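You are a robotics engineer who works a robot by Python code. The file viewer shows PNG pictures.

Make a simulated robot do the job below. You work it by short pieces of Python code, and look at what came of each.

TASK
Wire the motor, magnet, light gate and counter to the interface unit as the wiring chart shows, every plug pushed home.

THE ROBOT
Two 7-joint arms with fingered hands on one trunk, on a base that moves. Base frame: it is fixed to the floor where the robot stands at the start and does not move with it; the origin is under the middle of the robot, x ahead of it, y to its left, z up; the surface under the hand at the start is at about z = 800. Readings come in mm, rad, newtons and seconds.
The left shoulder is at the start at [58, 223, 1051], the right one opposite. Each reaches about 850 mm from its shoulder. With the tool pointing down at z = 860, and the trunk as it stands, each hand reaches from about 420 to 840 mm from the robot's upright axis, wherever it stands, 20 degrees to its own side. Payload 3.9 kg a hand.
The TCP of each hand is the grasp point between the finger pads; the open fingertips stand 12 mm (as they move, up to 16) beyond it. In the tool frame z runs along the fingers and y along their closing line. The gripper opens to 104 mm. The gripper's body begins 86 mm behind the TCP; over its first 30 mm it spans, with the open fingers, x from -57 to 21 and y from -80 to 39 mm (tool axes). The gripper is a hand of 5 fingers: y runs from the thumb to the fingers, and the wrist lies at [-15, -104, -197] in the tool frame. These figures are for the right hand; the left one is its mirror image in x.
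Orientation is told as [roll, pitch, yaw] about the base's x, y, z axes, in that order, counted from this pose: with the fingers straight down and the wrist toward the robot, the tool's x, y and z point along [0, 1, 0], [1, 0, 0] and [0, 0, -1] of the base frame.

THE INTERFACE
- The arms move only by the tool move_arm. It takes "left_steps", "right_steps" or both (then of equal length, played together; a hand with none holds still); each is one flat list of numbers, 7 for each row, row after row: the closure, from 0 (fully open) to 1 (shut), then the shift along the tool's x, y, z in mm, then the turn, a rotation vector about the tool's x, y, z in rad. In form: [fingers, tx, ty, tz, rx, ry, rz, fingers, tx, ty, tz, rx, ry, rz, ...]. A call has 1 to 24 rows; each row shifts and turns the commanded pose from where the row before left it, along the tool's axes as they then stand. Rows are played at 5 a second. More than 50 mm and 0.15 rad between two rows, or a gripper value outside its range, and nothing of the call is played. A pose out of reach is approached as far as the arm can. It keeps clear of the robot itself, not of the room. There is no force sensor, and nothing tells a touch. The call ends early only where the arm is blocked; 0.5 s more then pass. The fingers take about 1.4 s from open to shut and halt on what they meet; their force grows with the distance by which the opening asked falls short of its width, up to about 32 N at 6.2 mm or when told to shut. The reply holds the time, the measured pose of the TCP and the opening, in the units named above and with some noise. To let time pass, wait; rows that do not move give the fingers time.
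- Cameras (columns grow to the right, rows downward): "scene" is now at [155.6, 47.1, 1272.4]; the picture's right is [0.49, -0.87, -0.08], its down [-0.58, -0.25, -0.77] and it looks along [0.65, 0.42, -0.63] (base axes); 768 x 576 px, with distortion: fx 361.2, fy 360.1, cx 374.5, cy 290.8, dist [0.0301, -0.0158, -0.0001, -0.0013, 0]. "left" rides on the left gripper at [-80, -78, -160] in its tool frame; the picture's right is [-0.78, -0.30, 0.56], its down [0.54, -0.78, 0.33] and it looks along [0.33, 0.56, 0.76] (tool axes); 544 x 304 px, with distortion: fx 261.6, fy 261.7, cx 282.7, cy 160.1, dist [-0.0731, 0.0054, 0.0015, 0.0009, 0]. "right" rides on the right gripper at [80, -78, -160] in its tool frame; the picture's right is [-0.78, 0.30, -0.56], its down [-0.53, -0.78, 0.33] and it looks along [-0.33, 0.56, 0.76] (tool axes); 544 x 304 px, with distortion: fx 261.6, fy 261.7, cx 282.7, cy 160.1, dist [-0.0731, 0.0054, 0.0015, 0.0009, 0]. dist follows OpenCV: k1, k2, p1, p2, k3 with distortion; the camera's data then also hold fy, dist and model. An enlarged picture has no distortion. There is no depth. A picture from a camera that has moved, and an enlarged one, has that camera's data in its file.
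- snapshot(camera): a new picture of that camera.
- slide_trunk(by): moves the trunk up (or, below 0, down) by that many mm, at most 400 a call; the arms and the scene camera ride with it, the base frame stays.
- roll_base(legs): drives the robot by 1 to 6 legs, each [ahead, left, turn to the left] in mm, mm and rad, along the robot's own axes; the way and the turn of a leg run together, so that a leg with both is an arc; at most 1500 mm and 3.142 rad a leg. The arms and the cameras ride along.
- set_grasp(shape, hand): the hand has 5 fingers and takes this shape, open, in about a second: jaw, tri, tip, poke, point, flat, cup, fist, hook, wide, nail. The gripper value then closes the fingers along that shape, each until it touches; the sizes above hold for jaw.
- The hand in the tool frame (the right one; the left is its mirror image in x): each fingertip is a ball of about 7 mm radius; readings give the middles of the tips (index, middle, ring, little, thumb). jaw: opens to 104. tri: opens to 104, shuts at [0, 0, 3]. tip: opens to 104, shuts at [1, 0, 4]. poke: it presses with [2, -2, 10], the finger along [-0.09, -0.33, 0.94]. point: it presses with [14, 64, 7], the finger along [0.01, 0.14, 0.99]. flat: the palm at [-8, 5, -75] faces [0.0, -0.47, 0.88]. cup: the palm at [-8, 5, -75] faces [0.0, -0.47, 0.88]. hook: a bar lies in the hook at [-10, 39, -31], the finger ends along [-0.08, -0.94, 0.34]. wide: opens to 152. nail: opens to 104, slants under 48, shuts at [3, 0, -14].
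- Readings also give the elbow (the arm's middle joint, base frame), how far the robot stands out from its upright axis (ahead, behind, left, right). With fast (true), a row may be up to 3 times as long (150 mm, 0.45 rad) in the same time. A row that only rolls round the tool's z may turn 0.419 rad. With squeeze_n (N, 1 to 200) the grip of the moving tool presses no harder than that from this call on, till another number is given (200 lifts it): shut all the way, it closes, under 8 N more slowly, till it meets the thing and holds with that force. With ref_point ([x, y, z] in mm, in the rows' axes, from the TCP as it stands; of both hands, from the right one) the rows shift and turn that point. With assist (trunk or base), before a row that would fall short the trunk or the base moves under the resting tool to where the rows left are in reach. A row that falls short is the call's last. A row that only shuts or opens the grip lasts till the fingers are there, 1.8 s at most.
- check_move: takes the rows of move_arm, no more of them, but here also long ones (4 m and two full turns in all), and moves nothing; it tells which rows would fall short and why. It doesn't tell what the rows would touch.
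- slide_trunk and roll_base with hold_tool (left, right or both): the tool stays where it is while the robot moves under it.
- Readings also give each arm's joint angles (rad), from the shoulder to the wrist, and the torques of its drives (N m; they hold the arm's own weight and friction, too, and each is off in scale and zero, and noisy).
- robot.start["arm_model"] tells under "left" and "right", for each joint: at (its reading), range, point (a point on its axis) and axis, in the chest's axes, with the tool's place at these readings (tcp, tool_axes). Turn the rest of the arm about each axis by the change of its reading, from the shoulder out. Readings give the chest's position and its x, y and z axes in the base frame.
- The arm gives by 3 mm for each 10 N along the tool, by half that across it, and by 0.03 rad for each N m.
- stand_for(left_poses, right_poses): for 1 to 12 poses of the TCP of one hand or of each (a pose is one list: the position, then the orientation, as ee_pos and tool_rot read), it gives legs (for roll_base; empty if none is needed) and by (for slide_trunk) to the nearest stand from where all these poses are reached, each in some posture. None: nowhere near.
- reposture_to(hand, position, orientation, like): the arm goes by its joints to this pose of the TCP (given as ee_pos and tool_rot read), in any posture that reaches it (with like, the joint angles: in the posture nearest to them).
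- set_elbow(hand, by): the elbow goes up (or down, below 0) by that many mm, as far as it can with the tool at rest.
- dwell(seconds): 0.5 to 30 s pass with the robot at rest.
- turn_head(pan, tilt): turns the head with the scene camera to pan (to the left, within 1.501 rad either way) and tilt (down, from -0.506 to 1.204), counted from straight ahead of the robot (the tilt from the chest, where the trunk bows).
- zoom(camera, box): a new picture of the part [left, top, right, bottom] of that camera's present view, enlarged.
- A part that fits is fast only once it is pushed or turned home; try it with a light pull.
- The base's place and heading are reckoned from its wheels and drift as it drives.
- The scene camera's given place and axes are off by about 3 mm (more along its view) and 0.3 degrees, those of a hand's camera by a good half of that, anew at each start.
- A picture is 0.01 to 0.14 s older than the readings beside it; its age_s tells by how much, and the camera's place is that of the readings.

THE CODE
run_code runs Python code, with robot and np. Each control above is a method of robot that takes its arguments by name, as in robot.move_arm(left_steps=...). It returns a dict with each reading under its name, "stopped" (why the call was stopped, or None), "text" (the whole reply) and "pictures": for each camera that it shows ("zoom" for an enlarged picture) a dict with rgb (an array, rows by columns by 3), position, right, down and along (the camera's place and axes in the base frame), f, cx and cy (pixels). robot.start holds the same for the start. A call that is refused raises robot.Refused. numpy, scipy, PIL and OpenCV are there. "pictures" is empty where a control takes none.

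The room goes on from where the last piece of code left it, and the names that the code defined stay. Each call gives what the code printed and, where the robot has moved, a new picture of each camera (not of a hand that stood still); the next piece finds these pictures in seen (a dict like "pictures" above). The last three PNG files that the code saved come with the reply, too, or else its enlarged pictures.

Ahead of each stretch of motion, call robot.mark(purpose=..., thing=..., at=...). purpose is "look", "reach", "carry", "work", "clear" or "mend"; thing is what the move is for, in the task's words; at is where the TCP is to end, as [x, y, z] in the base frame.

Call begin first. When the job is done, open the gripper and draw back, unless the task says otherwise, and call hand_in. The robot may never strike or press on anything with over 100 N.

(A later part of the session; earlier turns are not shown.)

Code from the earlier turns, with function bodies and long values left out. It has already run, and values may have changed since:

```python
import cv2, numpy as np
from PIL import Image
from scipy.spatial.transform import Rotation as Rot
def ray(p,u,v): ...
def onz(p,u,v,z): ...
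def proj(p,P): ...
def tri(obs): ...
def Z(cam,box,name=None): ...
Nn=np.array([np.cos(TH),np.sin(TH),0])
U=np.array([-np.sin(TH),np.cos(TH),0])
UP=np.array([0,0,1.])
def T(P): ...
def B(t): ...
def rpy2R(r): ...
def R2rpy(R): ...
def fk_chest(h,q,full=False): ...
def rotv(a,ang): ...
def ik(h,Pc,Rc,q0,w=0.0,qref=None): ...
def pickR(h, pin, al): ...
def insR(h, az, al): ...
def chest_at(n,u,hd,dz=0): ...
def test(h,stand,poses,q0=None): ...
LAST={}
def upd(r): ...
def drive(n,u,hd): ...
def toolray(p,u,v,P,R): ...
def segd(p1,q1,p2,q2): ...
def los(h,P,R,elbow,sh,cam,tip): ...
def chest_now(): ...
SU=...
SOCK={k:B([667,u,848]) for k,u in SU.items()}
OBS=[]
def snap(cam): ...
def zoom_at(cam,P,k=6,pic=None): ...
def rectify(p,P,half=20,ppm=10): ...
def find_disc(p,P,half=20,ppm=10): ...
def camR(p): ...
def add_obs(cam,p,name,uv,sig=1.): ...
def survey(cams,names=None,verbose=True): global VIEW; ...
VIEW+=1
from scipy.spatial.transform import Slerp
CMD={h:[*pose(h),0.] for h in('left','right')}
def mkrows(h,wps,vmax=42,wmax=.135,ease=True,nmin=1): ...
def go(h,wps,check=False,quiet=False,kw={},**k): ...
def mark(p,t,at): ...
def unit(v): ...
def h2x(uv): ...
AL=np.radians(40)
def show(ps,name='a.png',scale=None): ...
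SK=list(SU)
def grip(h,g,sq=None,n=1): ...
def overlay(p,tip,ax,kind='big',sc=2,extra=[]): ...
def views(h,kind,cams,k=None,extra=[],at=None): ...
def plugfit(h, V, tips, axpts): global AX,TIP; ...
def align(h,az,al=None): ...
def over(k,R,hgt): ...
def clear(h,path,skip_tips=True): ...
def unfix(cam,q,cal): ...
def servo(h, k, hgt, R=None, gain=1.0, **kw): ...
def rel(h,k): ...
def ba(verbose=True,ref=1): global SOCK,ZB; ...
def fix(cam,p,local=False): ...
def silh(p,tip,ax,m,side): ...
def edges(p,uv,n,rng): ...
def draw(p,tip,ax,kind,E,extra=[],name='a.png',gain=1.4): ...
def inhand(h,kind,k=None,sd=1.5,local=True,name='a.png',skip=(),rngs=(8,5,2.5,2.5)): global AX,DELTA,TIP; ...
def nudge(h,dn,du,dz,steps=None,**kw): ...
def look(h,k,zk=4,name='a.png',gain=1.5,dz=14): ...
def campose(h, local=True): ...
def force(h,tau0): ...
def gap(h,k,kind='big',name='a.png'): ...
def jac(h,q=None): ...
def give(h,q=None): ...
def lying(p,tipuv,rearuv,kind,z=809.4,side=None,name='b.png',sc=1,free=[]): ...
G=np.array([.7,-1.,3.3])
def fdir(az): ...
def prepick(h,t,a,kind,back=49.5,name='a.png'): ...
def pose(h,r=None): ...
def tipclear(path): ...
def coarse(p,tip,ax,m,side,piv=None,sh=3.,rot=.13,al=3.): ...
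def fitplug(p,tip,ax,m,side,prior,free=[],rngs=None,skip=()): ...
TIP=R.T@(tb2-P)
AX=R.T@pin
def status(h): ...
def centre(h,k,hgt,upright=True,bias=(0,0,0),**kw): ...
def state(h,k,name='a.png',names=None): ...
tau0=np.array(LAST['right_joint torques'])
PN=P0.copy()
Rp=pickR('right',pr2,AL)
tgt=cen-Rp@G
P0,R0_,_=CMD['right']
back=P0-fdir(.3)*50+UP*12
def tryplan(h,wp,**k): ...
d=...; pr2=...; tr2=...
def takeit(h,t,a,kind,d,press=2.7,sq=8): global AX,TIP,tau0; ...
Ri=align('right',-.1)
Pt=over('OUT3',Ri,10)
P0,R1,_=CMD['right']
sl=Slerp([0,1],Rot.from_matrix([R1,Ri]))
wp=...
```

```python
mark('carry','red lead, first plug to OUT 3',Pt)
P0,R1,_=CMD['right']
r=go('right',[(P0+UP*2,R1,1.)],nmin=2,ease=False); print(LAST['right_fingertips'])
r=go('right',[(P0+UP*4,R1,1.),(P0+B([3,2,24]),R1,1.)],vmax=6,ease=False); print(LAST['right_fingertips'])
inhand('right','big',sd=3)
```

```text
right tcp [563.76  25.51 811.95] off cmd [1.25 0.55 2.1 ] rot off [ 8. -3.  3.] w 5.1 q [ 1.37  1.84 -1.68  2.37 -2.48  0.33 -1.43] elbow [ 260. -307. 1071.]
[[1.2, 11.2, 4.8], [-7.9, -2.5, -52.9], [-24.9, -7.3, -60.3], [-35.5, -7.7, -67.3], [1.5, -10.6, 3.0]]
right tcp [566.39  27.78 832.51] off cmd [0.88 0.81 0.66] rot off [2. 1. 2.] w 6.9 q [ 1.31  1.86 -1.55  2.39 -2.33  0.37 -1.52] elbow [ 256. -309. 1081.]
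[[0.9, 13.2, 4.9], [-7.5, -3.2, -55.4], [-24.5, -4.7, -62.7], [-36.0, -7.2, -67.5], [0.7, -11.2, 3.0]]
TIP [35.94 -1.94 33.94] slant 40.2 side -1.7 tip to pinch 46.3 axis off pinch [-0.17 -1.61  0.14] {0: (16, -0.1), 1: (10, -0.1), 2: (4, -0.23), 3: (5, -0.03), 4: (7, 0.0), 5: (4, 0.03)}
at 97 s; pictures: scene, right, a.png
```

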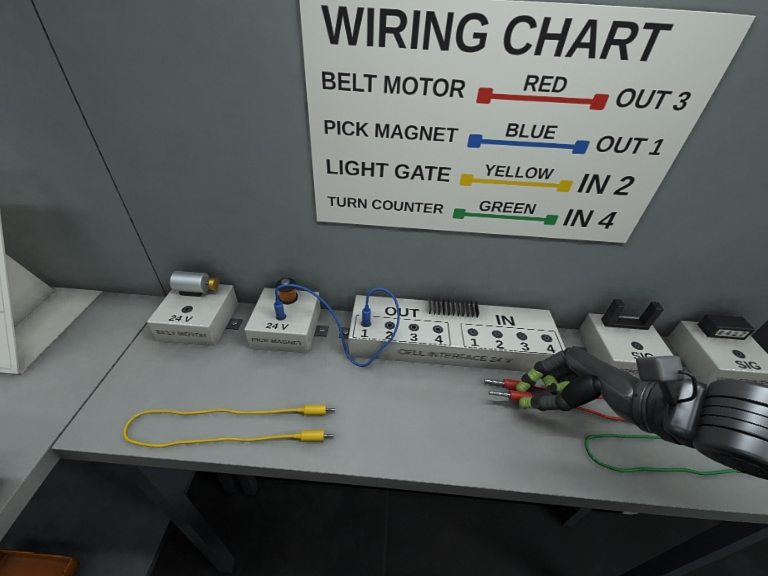

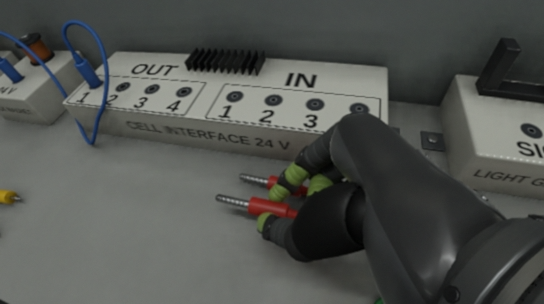

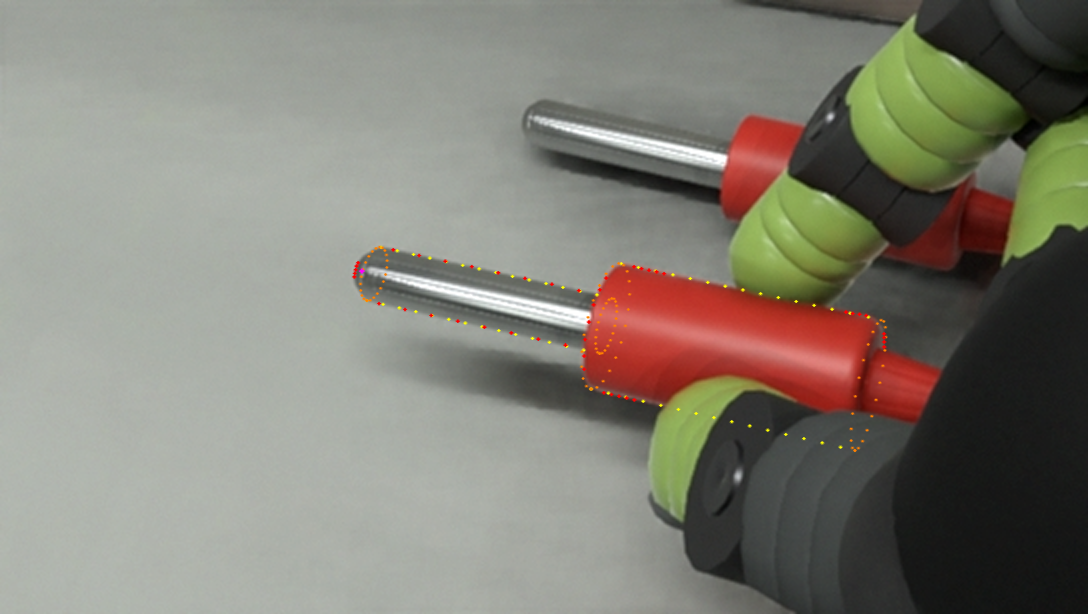

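```python
Ri=align('right',.25); Pt=over('MOT',Ri,10)
P0,R1,_=CMD['right']; sl=Slerp([0,1],Rot.from_matrix([R1,Ri]))
wp=[(B([586,110,852]),R1,1.),(B([570,250,875]),sl(.05).as_matrix(),1.),(B([562,420,900]),sl(.45).as_matrix(),1.),(B([595,555,922]),sl(.85).as_matrix(),1.),(Pt+UP*9,Ri,1.),(Pt,Ri,1.)]
ok=tryplan('right',wp,vmax=36,wmax=.13); print(tipclear(mkrows('right',wp,vmax=36,wmax=.13)[1][2:-3]))
if ok:
    mark('carry','red lead, first plug to the motor',Pt)
    r=go('right',wp,vmax=36,wmax=.13); print(LAST['right_fingertips'])
    survey(['right'],['MOT'],verbose=False); ba(False)
    inhand('right','big','MOT',sd=2)
```

```text
25 rows (18.6, 1, 3, (630, 733, -60, 305, 0, 848.6)) 
(42.2, 0, (630, 733, -60, 305, 0, 848.6))
right tcp [667.04 561.35 908.05] off cmd [ 0.97  1.78 -0.  ] rot off [ 2.  3. -5.] w 7.6 q [ 2.05 -0.02 -2.06  1.32 -2.24  0.43 -2.89] elbow [ 515.  136. 1144.]
[[0.9, 13.2, 4.9], [-7.5, -3.2, -55.4], [-24.5, -4.7, -62.7], [-36.9, -6.9, -68.3], [3.1, -11.5, 2.9]]
(20, 'scene') 12 off [ 0.13 -0.02  0.03  0.07  0.13  0.21] maxres 0.08
(21, 'right') 1 off [-0.6   0.16 -0.17 -0.34 -1.08  0.03] maxres 0.01
TIP [35.75  2.56 35.31] slant 40.0 side 3.4 tip to pinch 46.1 axis off pinch [-1.45 -1.02  1.82] {0: (12, -0.14), 1: (10, -0.05), 2: (4, 0.2), 3: (5, 0.04), 4: (7, -0.05), 5: (4, 0.03)}
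tip-socket (local) [0.85 5.83 8.76] lean [-1.5  5. ] delta [ 0.02 -0.54 -0.7 ]
at 103 s; pictures: scene, right, a.png
```

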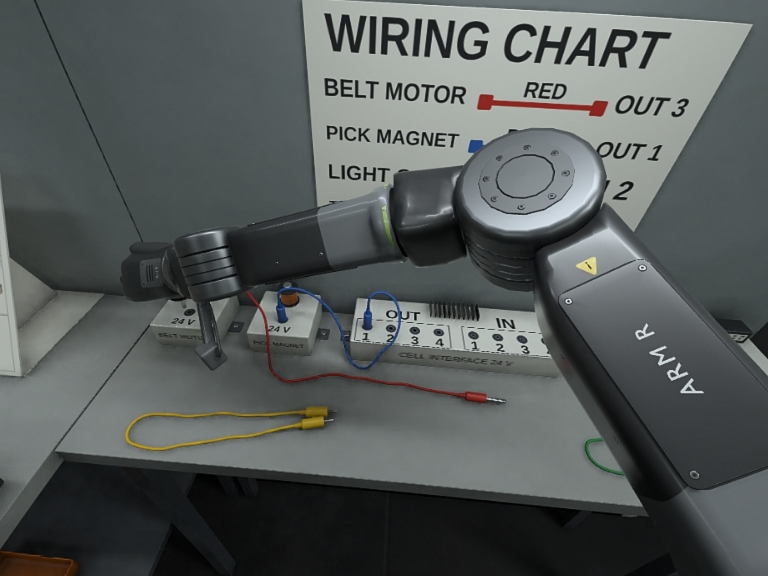

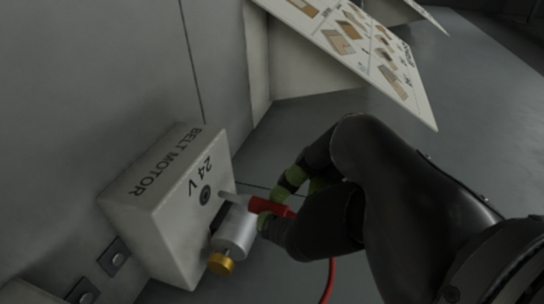

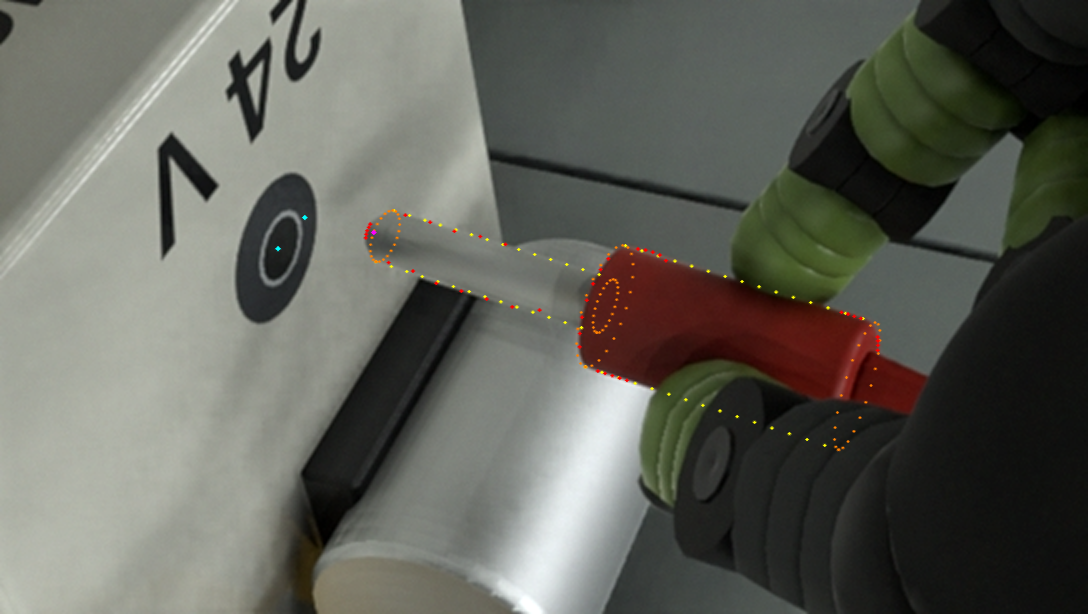

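```python
survey(['right','left','scene'],['MOT'],verbose=True); ba(False)
inhand('right','big','MOT',sd=2)
def second(cam,h,k,kind,name):
    P,R=pose(h); raw=zoom_at(cam,SOCK[k]+UP*10,k=6)
    if raw is None: print(cam,'no view'); return
    ps=fix(cam,raw,True); q=dict(ps); q['rgb']=np.clip(ps['rgb']*1.3,0,255).astype('u1')
    im=overlay(q,P+R@TIP+DELTA,R@AX,kind,sc=3,extra=[SOCK[k]]); c=((proj(ps,SOCK[k]+UP*10)+.5)*3).astype(int); x0=max(0,c[0]-400);y0=max(0,c[1]-300)
    Image.fromarray(im[y0:y0+600,x0:x0+800]).save(name)
second('left','right','MOT','big','b.png'); second('scene','right','MOT','big','c.png')
```

```text
right MOT [668.75 560.01 848.59] 8.46 90 0.03
left MOT [670.92 561.18 848.59] 8.57 86 0.03
scene MOT [669.49 555.19 848.59] 8.5 90 0.05
(22, 'right') 1 off [-0.51  0.12 -0.15 -0.27 -0.95  0.04] maxres 0.01
(22, 'scene') 1 off [ 0.02 -0.    0.01  0.    0.06 -0.  ] maxres 0.0
TIP [35.69  2.52 35.64] slant 40.0 side 3.3 tip to pinch 46.2 axis off pinch [-1.67 -0.98  2.08] {0: (12, -0.4), 1: (10, 0.39), 2: (4, -0.04), 3: (5, 0.08), 4: (7, -0.07), 5: (4, -0.09)}
tip-socket (local) [1.06 5.81 8.73] lean [-1.54  4.87] delta [-0.   -0.45 -0.61]
at 103 s; pictures: a.png, b.png, c.png
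```

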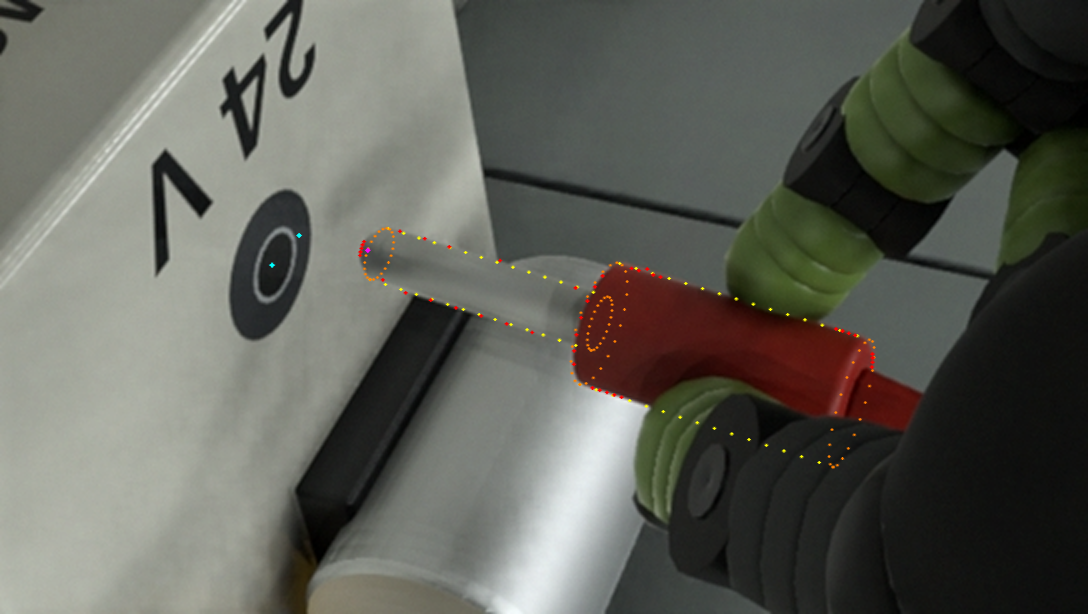

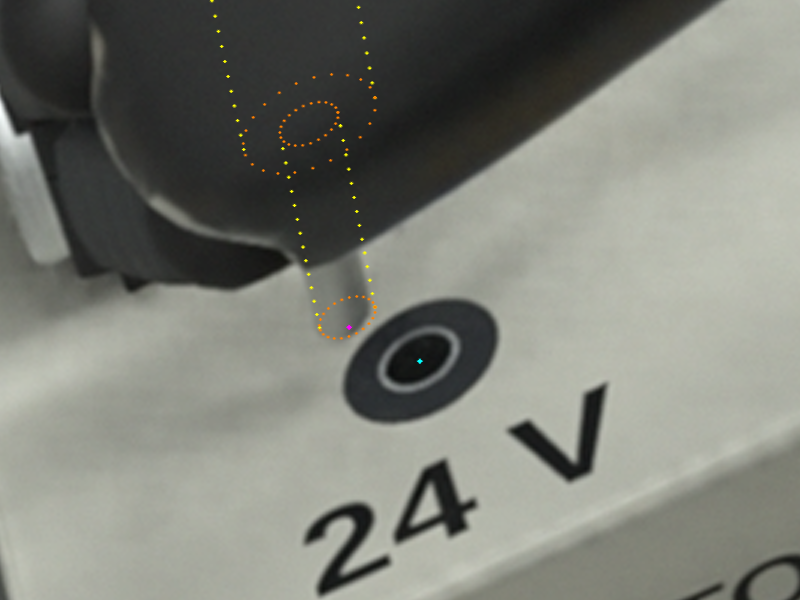

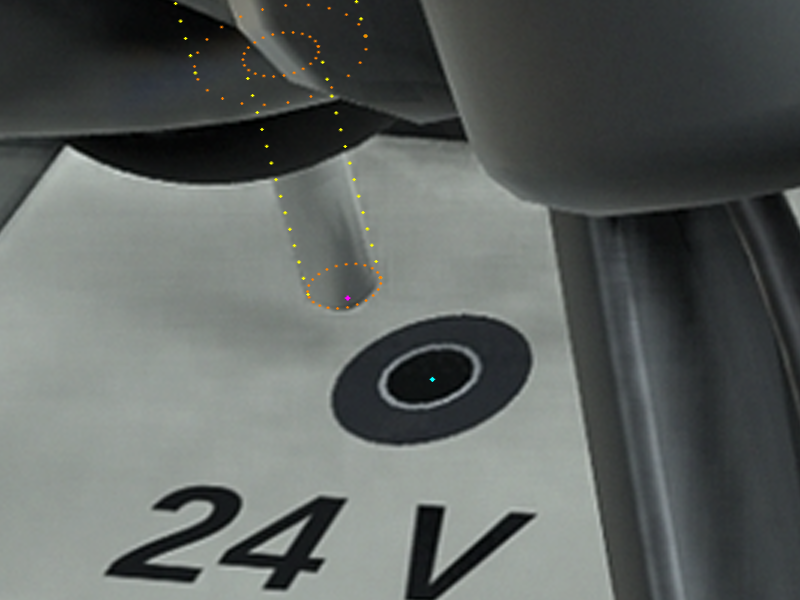

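```python
r=centre('right','MOT',3.5,vmax=4,wmax=.05)
survey(['right','left','scene'],['MOT'],verbose=False); ba(False)
inhand('right','big','MOT',sd=2); second('scene','right','MOT','big','c.png')
```

```text
right tcp [664.73 557.85 902.33] off cmd [ 1.07 -0.2  -0.63] rot off [4. 3. 1.] w 7.6 q [ 2.1  -0.07 -2.12  1.3  -2.09  0.43 -3.01] elbow [ 501.  149. 1158.]
(23, 'left') 1 off [-0.01 -0.04 -0.02  0.24 -0.01 -0.11] maxres 0.0
(23, 'right') 1 off [ 1.13 -0.27  0.21  0.55  1.64 -0.02] maxres 0.02
TIP [35.66  2.43 35.31] slant 39.8 side 3.2 tip to pinch 46.0 axis off pinch [-1.59 -1.02  2.  ] {0: (14, -0.17), 1: (10, 0.19), 2: (4, 0.02), 3: (5, -0.01), 4: (7, -0.06), 5: (4, -0.13)}
tip-socket (local) [-0.08 -0.25  4.76] lean [-0.1   0.04] delta [-0.13  0.98  1.21]
at 104 s; pictures: scene, right, a.png, c.png
```

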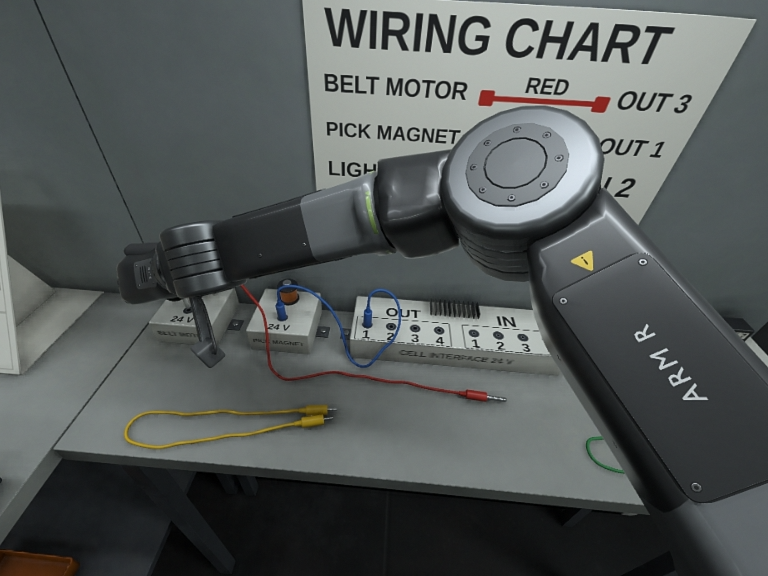

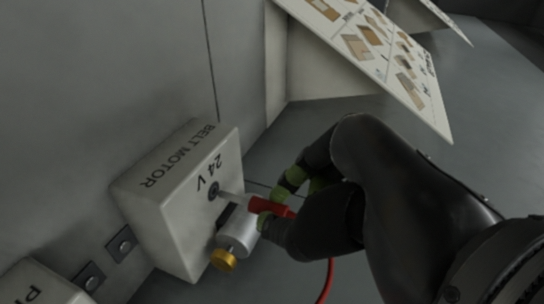

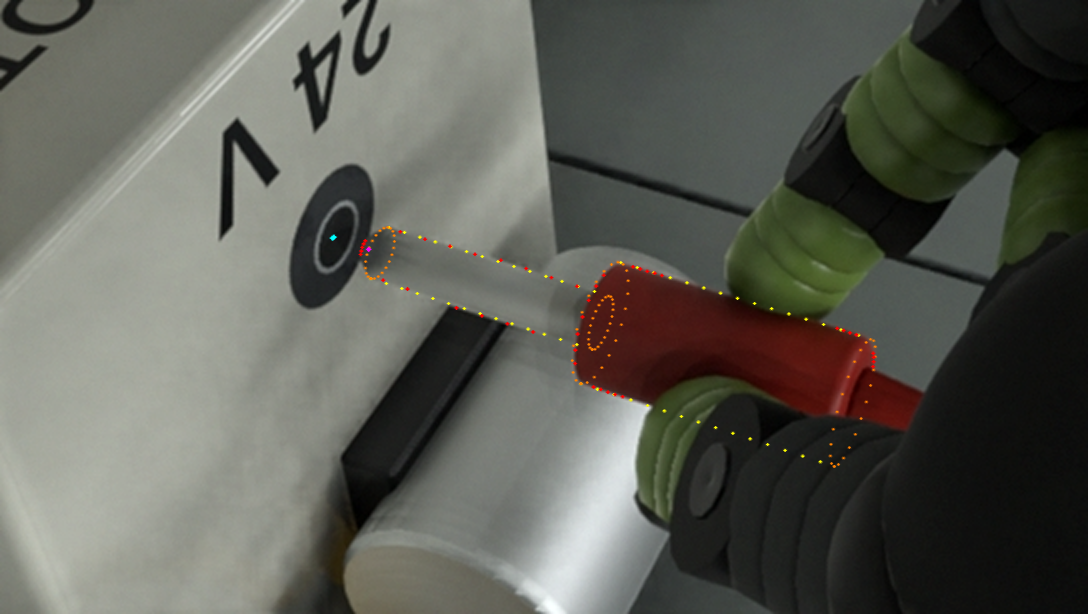

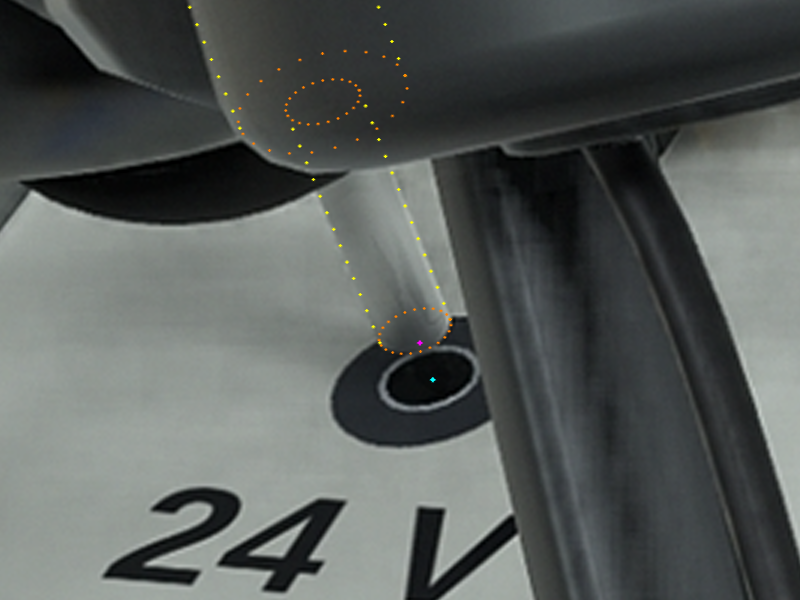

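```python
mark('work','red lead, first plug into the motor',over('MOT',CMD['right'][1],-29))
tau0=np.array(LAST['right_joint torques'])
r=nudge('right',0,0,-19,vmax=3.5,ease=False)
def state(h,k,name='a.png',names=None):
    survey([h],names or [x for x in SK if abs(SU[x]-SU[k])<260],verbose=False)
    if any(o['view']==VIEW for o in OBS): ba(False)
    P,R=campose(h,True); ft=np.array(LAST[h+'_fingertips']); g=P+R@((ft[0]+ft[4])/2); d=g-SOCK[k]; f=unit(R[:,2]*[1,1,0])
    print('pinch rel socket',T(d),'along fingers %.1f'%(d@f),'tips',ft[0],ft[4],'F',force(h,tau0))
    return look(h,k,zk=3.6,dz=22,name=name)
p=state('right','MOT')
```

```text
right tcp [662.59 560.28 887.51] off cmd [-1.06  2.23  3.56] rot off [6. 3. 2.] w 6.8 q [ 2.04 -0.05 -2.08  1.3  -2.17  0.46 -3.  ] elbow [ 510.  146. 1139.]
(23, 'right') 1 off [ 1.25 -0.38  0.23  0.73  1.72  0.02] maxres 0.02
(24, 'right') 1 off [-0.5   1.17 -0.19 -1.53 -0.92 -0.13] maxres 0.02
pinch rel socket [-3.57 -0.16 36.  ] along fingers -3.5 tips [ 1.  12.4  3.2] [  0.7 -11.2   3.3] F [-0.28  0.08 -3.43]
at 106 s; pictures: scene, right, a.png
```

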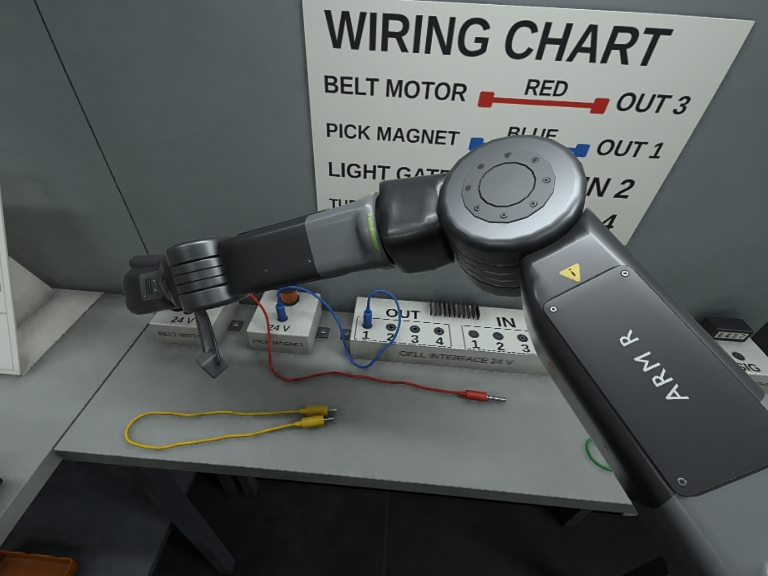

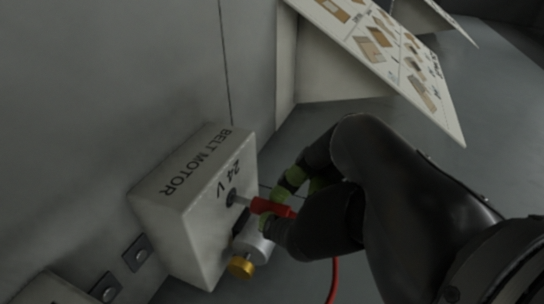

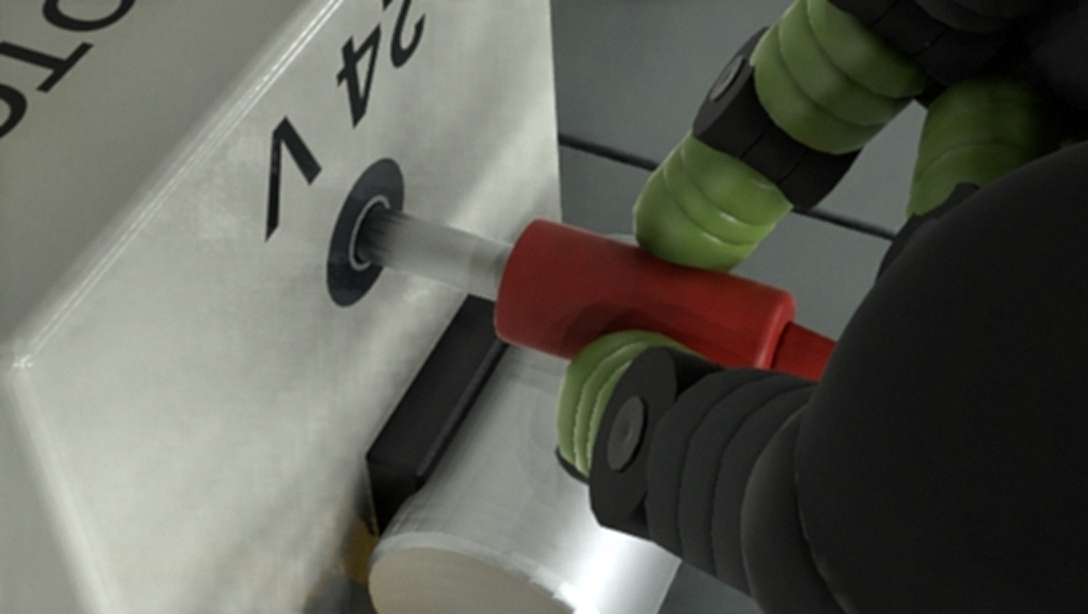

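```python
def regrip(h,k,dn,du,dz,sq=30):
    global tau0,PN
    P0,R1,g=CMD[h]
    go(h,[(P0+B([dn*.15,du*.15,dz*.25]),R1,.85),(P0+B([dn*.6,du*.6,dz*.6]),R1,.83),(P0+B([dn,du,dz]),R1,.83)],nmin=3,vmax=6,ease=False,quiet=True)
    grip(h,1.,sq); status(h); tau0=np.array(LAST[h+'_joint torques']); PN=CMD[h][0].copy()
    p=state(h,k); print('give',give(h))
regrip('right','MOT',4.3,1.0,8.7)
```

```text
right tcp [669.91 558.77 890.37] off cmd [ 1.95 -0.27 -2.29] rot off [5. 4. 0.] w 4.3 q [ 2.09 -0.07 -2.12  1.29 -2.11  0.43 -3.01] elbow [ 510.  151. 1144.]
(24, 'right') 1 off [-0.61  1.24 -0.2  -1.57 -1.07 -0.12] maxres 0.02
(25, 'right') 1 off [ 1.76 -0.22  0.19  0.44  1.77 -0.07] maxres 0.02
pinch rel socket [ 2.52  0.4  41.18] along fingers 2.5 tips [ 0.7 10.6  3.6] [  0.9 -10.4   1.9] F [0. 0. 0.]
give [0.08 0.15 0.5 ]
at 109 s; pictures: scene, right, a.png
```

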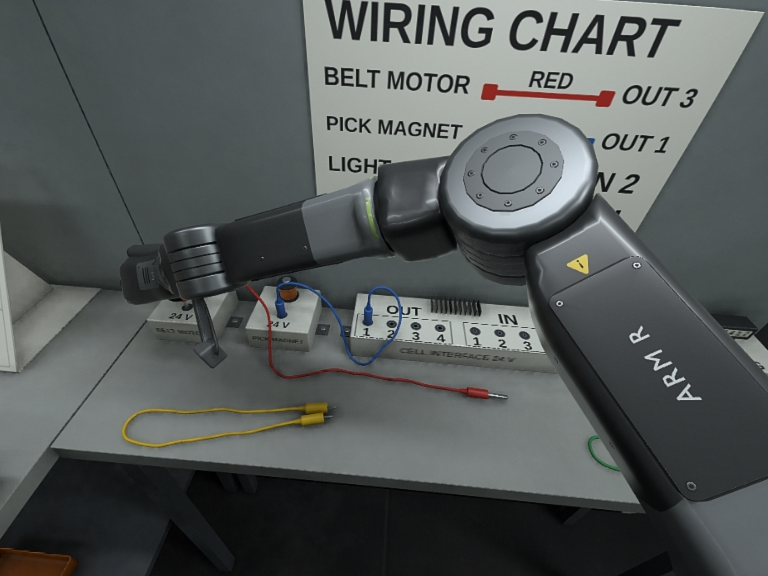

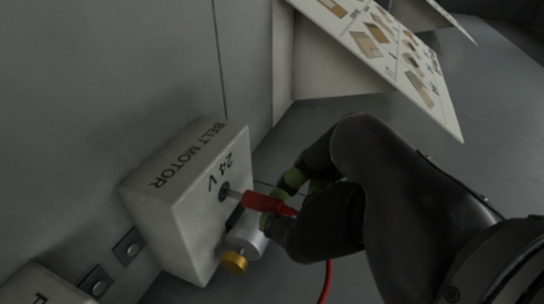

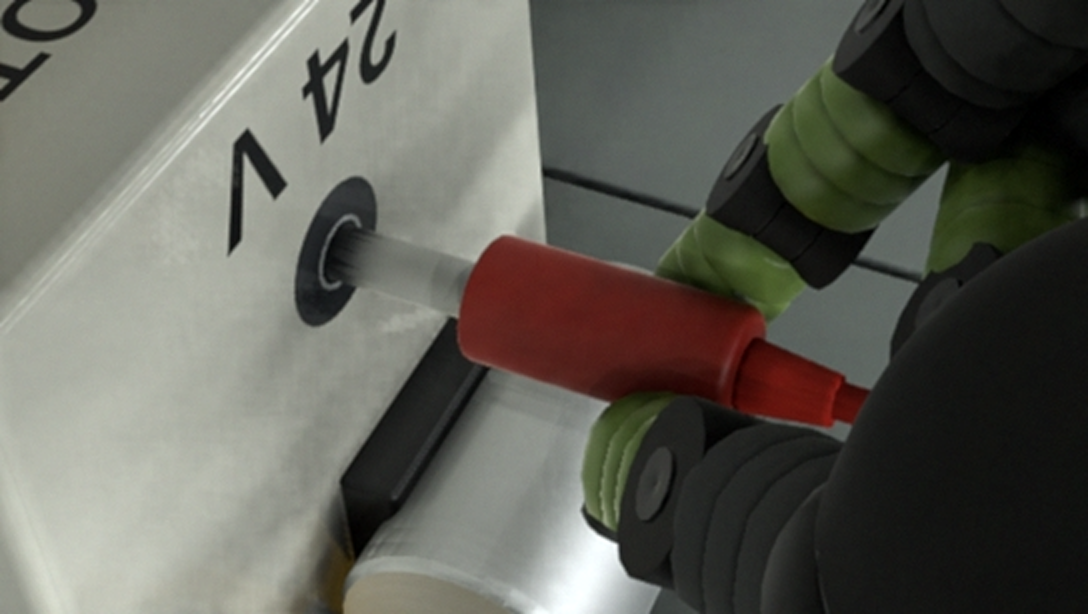

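```python
R1=CMD['right'][1]
r=go('right',[(PN+B([-.6,-1.7,-7.5]),R1,1.),(PN+B([-.6,-1.7,-20]),R1,1.)],vmax=2.5,ease=False)
p=state('right','MOT')
```

```text
right tcp [669.99 560.11 882.68] off cmd [ 2.64  2.76 10.02] rot off [17.  0.  1.] w 4.6 q [ 2.02 -0.04 -2.07  1.29 -2.2   0.46 -3.  ] elbow [ 517.  147. 1131.]
(25, 'right') 1 off [ 1.85 -0.24  0.2   0.47  1.79 -0.07] maxres 0.02
(26, 'right') 1 off [-0.64  0.07 -0.1  -0.15 -1.03  0.1 ] maxres 0.01
pinch rel socket [ 3.15  1.41 30.95] along fingers 3.4 tips [ 1.3 11.2  4.9] [-0.7 -8.7  1.7] F [ -2.78  -1.89 -13.38]
at 111 s; pictures: scene, right, a.png
```

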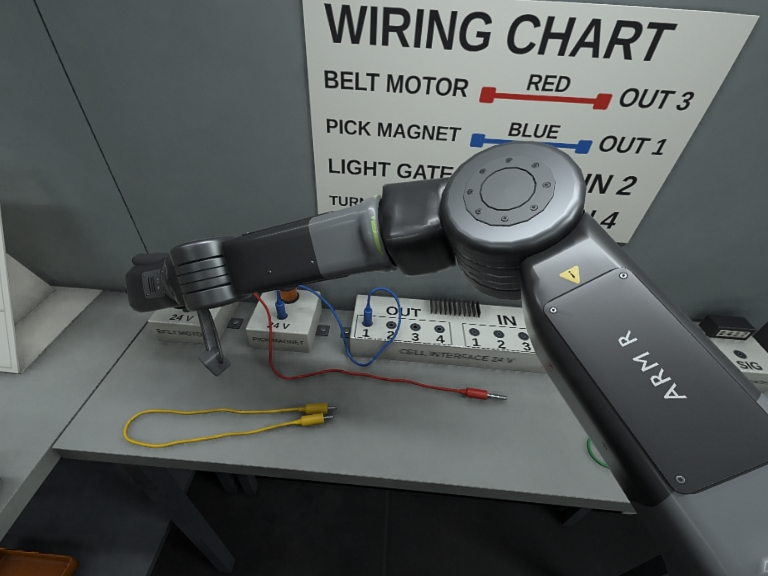

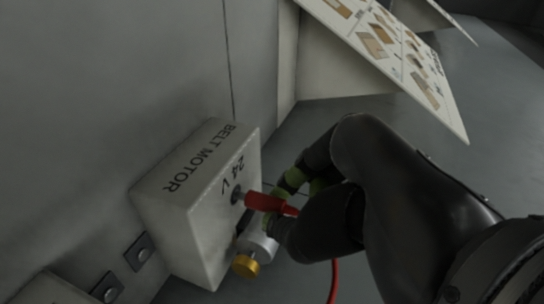

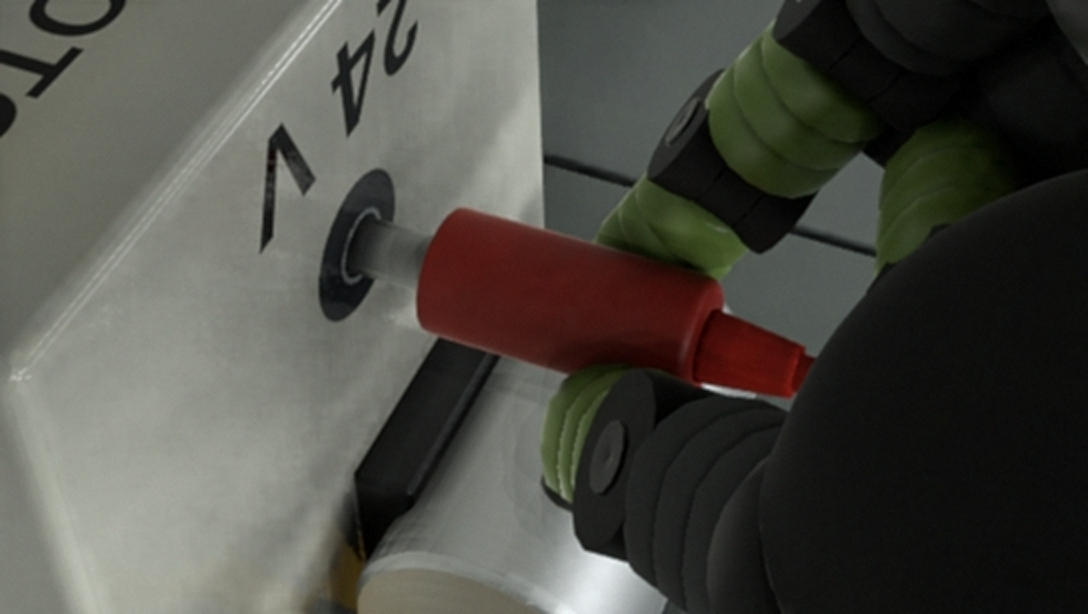

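```python
r=go('right',[(PN+B([-.4,-1.3,-22.5]),R1,1.),(PN+B([-.5,-1.4,-30]),R1,1.),(PN+B([-.8,-2.0,-34]),R1,1.)],vmax=2.5,ease=False)
p=state('right','MOT')
```

```text
right tcp [670.12 558.84 870.98] off cmd [ 2.97  1.8  12.32] rot off [21. -1. -0.] w 4.9 q [ 1.96 -0.04 -2.05  1.27 -2.27  0.48 -2.99] elbow [ 517.  146. 1115.]
pinch rel socket [ 4.09  0.95 19.98] along fingers 4.2 tips [ 1.3 12.1  5.3] [-1.8 -9.3  2.7] F [ -4.58  -2.23 -17.36]
at 113 s; pictures: scene, right, a.png
```

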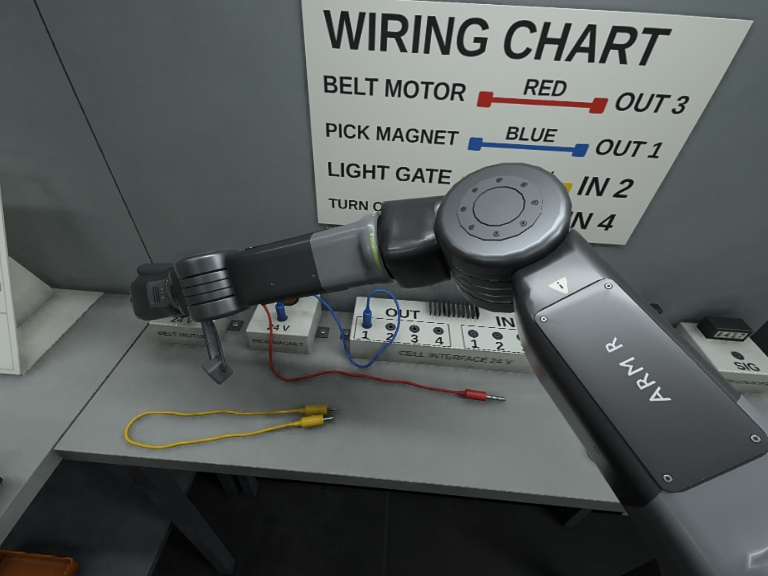

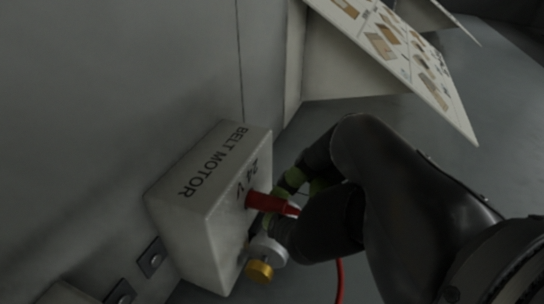

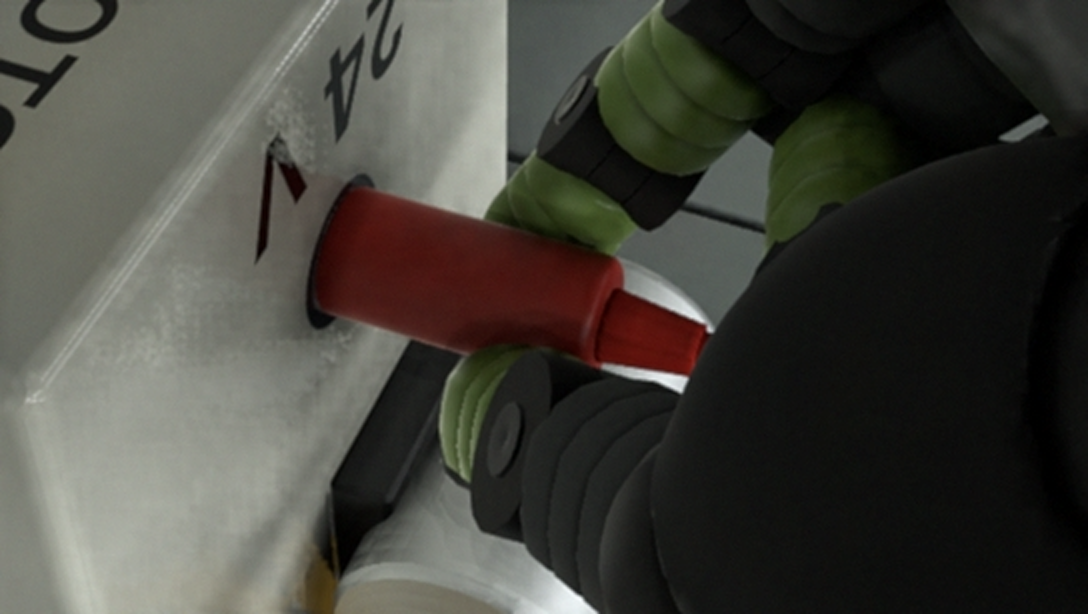

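```python
r=go('right',[(PN+B([.5,.6,-17.5]),R1,1.)],vmax=4,ease=False)
p=state('right','MOT')
pb=fix('scene',Z('scene',[425,345,553,441])); show([pb],'b.png')
py=fix('scene',Z('scene',[250,365,378,461])); show([py],'c.png')
```

```text
right tcp [670.01 559.09 871.99] off cmd [ 1.55 -0.56 -3.16] rot off [3. 5. 1.] w 5.0 q [ 1.99 -0.04 -2.06  1.28 -2.2   0.47 -3.02] elbow [ 514.  146. 1127.]
pinch rel socket [ 2.81  1.49 20.78] along fingers 3.1 tips [ 1.3 12.1  5.3] [-0.3 -8.1  1.3] F [-6.37 -4.72  5.46]
at 114 s; pictures: scene, a.png, b.png, c.png
```

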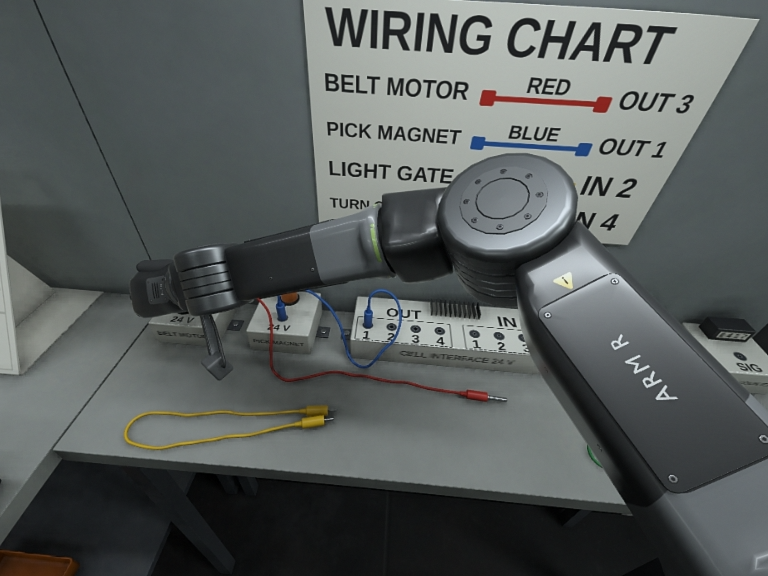

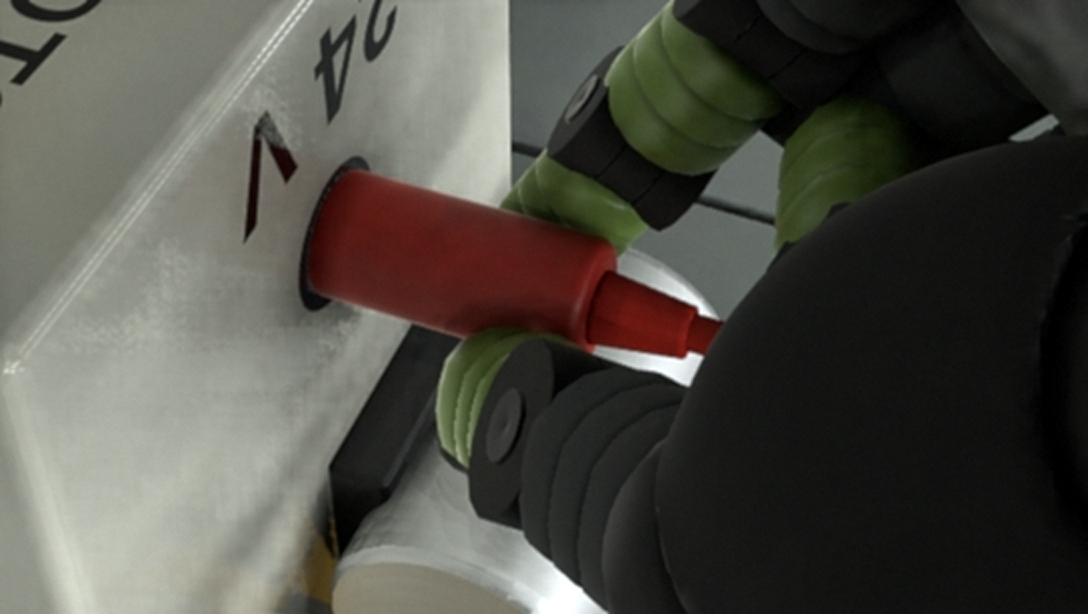

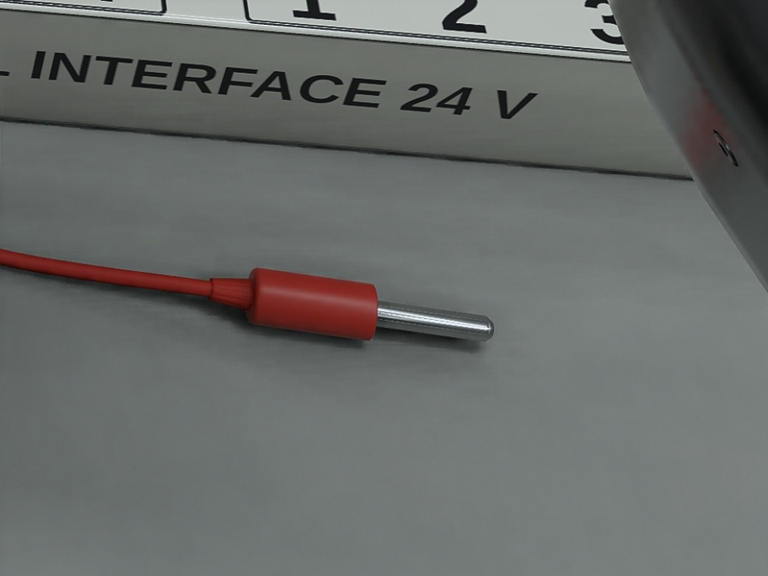

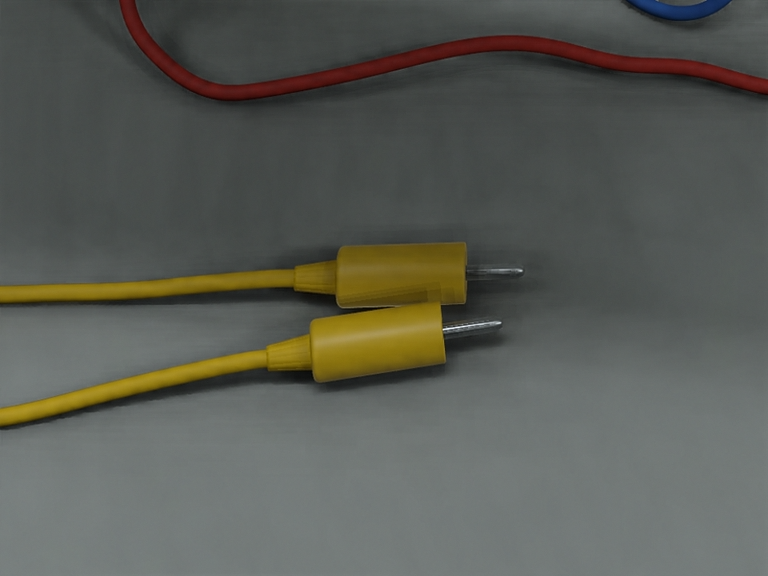

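```python
tr1,pr1=lying(pb,(492,328),(212,288),'big',name='a.png')
GL=G*[-1,1,1]
qL=np.array([2,0,2,1.5,2.4,-.8,2.4]); 
print(np.array(LAST['left_joint angles']))
def bestik(h,C,CA,P,R,q0s):
    o=[ik(h,CA.T@(P-C),CA.T@R,q0,w=.3) for q0 in q0s]; o.sort(key=lambda x:(x[1]>1,-x[2])); return o[0]
for stand in [(60,0,-.3),(60,0,-.15),(30,-20,-.3),(80,-40,-.15)]:
    C,CA=chest_at(*stand); print('stand',stand)
    s_=''
    for nm,n_,u_ in [('r1',572,108),('y',520,325),('g1',538,-322),('g2',500,-322),('cross',560,230)]:
        R=pickR('left',-U,AL); q,e,m=bestik('left',C,CA,B([n_,u_,812 if nm!='cross' else 860]),R,[[1.5,.5,1.6,1.9,2.6,-1,1]]); s_+=f'{nm} e{e:.0f} m{m:.2f} | '
    print(s_)
    for k in ('OUT3','IN2','IN4','GATE','CNT'):
        s_=k+': '
        for az in (-.3,0,.3,.6,.9):
            R=insR('left',az,AL); q,e,m=bestik('left',C,CA,SOCK[k]+UP*45,R,[qL]); s_+=f'az{az} e{e:.0f} m{m:.2f} | '
        print(s_)
```

```text
tip [572.6   49.39 809.4 ] dir [-0.07 -1.    0.  ] {0: (15, -0.3), 1: (10, 0.07), 2: (4, 0.01), 3: (5, -0.34), 4: (7, 0.07), 5: (4, -0.54)} 
[ 0.45  1.72  0.64  2.13  1.83 -1.72  0.65]
stand (60, 0, -0.3)
r1 e0 m0.25 | y e0 m0.49 | g1 e1132 m0.00 | g2 e1254 m0.00 | cross e0 m0.33 | 
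OUT3: az-0.3 e532 m0.00 | az0 e0 m0.04 | az0.3 e95 m0.00 | az0.6 e63 m0.00 | az0.9 e0 m0.08 | 
IN2: az-0.3 e614 m0.00 | az0 e242 m0.00 | az0.3 e140 m0.00 | az0.6 e2 m0.00 | az0.9 e492 m0.00 | 
IN4: az-0.3 e953 m0.00 | az0 e253 m0.00 | az0.3 e74 m0.00 | az0.6 e697 m0.00 | az0.9 e638 m0.00 | 
GATE: az-0.3 e1045 m0.00 | az0 e737 m0.00 | az0.3 e939 m0.00 | az0.6 e1164 m0.00 | az0.9 e1134 m0.00 | 
CNT: az-0.3 e1124 m0.00 | az0 e1156 m0.00 | az0.3 e1227 m0.00 | az0.6 e1618 m0.00 | az0.9 e1310 m0.00 | 
stand (60, 0, -0.15)
r1 e0 m0.35 | y e0 m0.53 | g1 e1232 m0.00 | g2 e1484 m0.00 | cross e0 m0.40 | 
OUT3: az-0.3 e583 m0.00 | az0 e603 m0.00 | az0.3 e190 m0.00 | az0.6 e84 m0.00 | az0.9 e0 m0.07 | 
IN2: az-0.3 e941 m0.00 | az0 e995 m0.00 | az0.3 e166 m0.00 | az0.6 e578 m0.00 | az0.9 e691 m0.00 | 
IN4: az-0.3 e1024 m0.00 | az0 e1069 m0.00 | az0.3 e709 m0.00 | az0.6 e874 m0.00 | az0.9 e967 m0.00 | 
GATE: az-0.3 e1101 m0.00 | az0 e1113 m0.00 | az0.3 e1142 m0.00 | az0.6 e1176 m0.00 | az0.9 e1455 m0.00 | 
CNT: az-0.3 e1190 m0.00 | az0 e1225 m0.00 | az0.3 e1262 m0.00 | az0.6 e1306 m0.00 | az0.9 e1476 m0.00 | 
stand (30, -20, -0.3)
r1 e0 m0.37 | y e0 m0.63 | g1 e0 m0.36 | g2 e0 m0.26 | cross e0 m0.47 | 
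OUT3: az-0.3 e536 m0.00 | az0 e0 m0.11 | az0.3 e63 m0.00 | az0.6 e50 m0.00 | az0.9 e0 m0.04 | 
IN2: az-0.3 e675 m0.00 | az0 e198 m0.00 | az0.3 e150 m0.00 | az0.6 e8 m0.00 | az0.9 e337 m0.00 | 
IN4: az-0.3 e939 m0.00 | az0 e253 m0.00 | az0.3 e102 m0.00 | az0.6 e434 m0.00 | az0.9 e505 m0.00 | 
GATE: az-0.3 e1043 m0.00 | az0 e777 m0.00 | az0.3 e900 m0.00 | az0.6 e796 m0.00 | az0.9 e930 m0.00 | 
CNT: az-0.3 e1135 m0.00 | az0 e1151 m0.00 | az0.3 e1204 m0.00 | az0.6 e1403 m0.00 | az0.9 e1191 m0.00 | 
stand (80, -40, -0.15)
r1 e0 m0.31 | y e0 m0.59 | g1 e1136 m0.00 | g2 e1364 m0.00 | cross e0 m0.41 | 
OUT3: az-0.3 e534 m0.00 | az0 e578 m0.00 | az0.3 e144 m0.00 | az0.6 e111 m0.00 | az0.9 e0 m0.00 | 
IN2: az-0.3 e874 m0.00 | az0 e914 m0.00 | az0.3 e190 m0.00 | az0.6 e12 m0.00 | az0.9 e699 m0.00 | 
IN4: az-0.3 e974 m0.00 | az0 e1027 m0.00 | az0.3 e126 m0.00 | az0.6 e716 m0.00 | az0.9 e911 m0.00 | 
GATE: az-0.3 e1062 m0.00 | az0 e1094 m0.00 | az0.3 e881 m0.00 | az0.6 e1175 m0.00 | az0.9 e1396 m0.00 | 
CNT: az-0.3 e1168 m0.00 | az0 e1225 m0.00 | az0.3 e1236 m0.00 | az0.6 e1279 m0.00 | az0.9 e1421 m0.00 |
at 114 s; pictures: a.png
```

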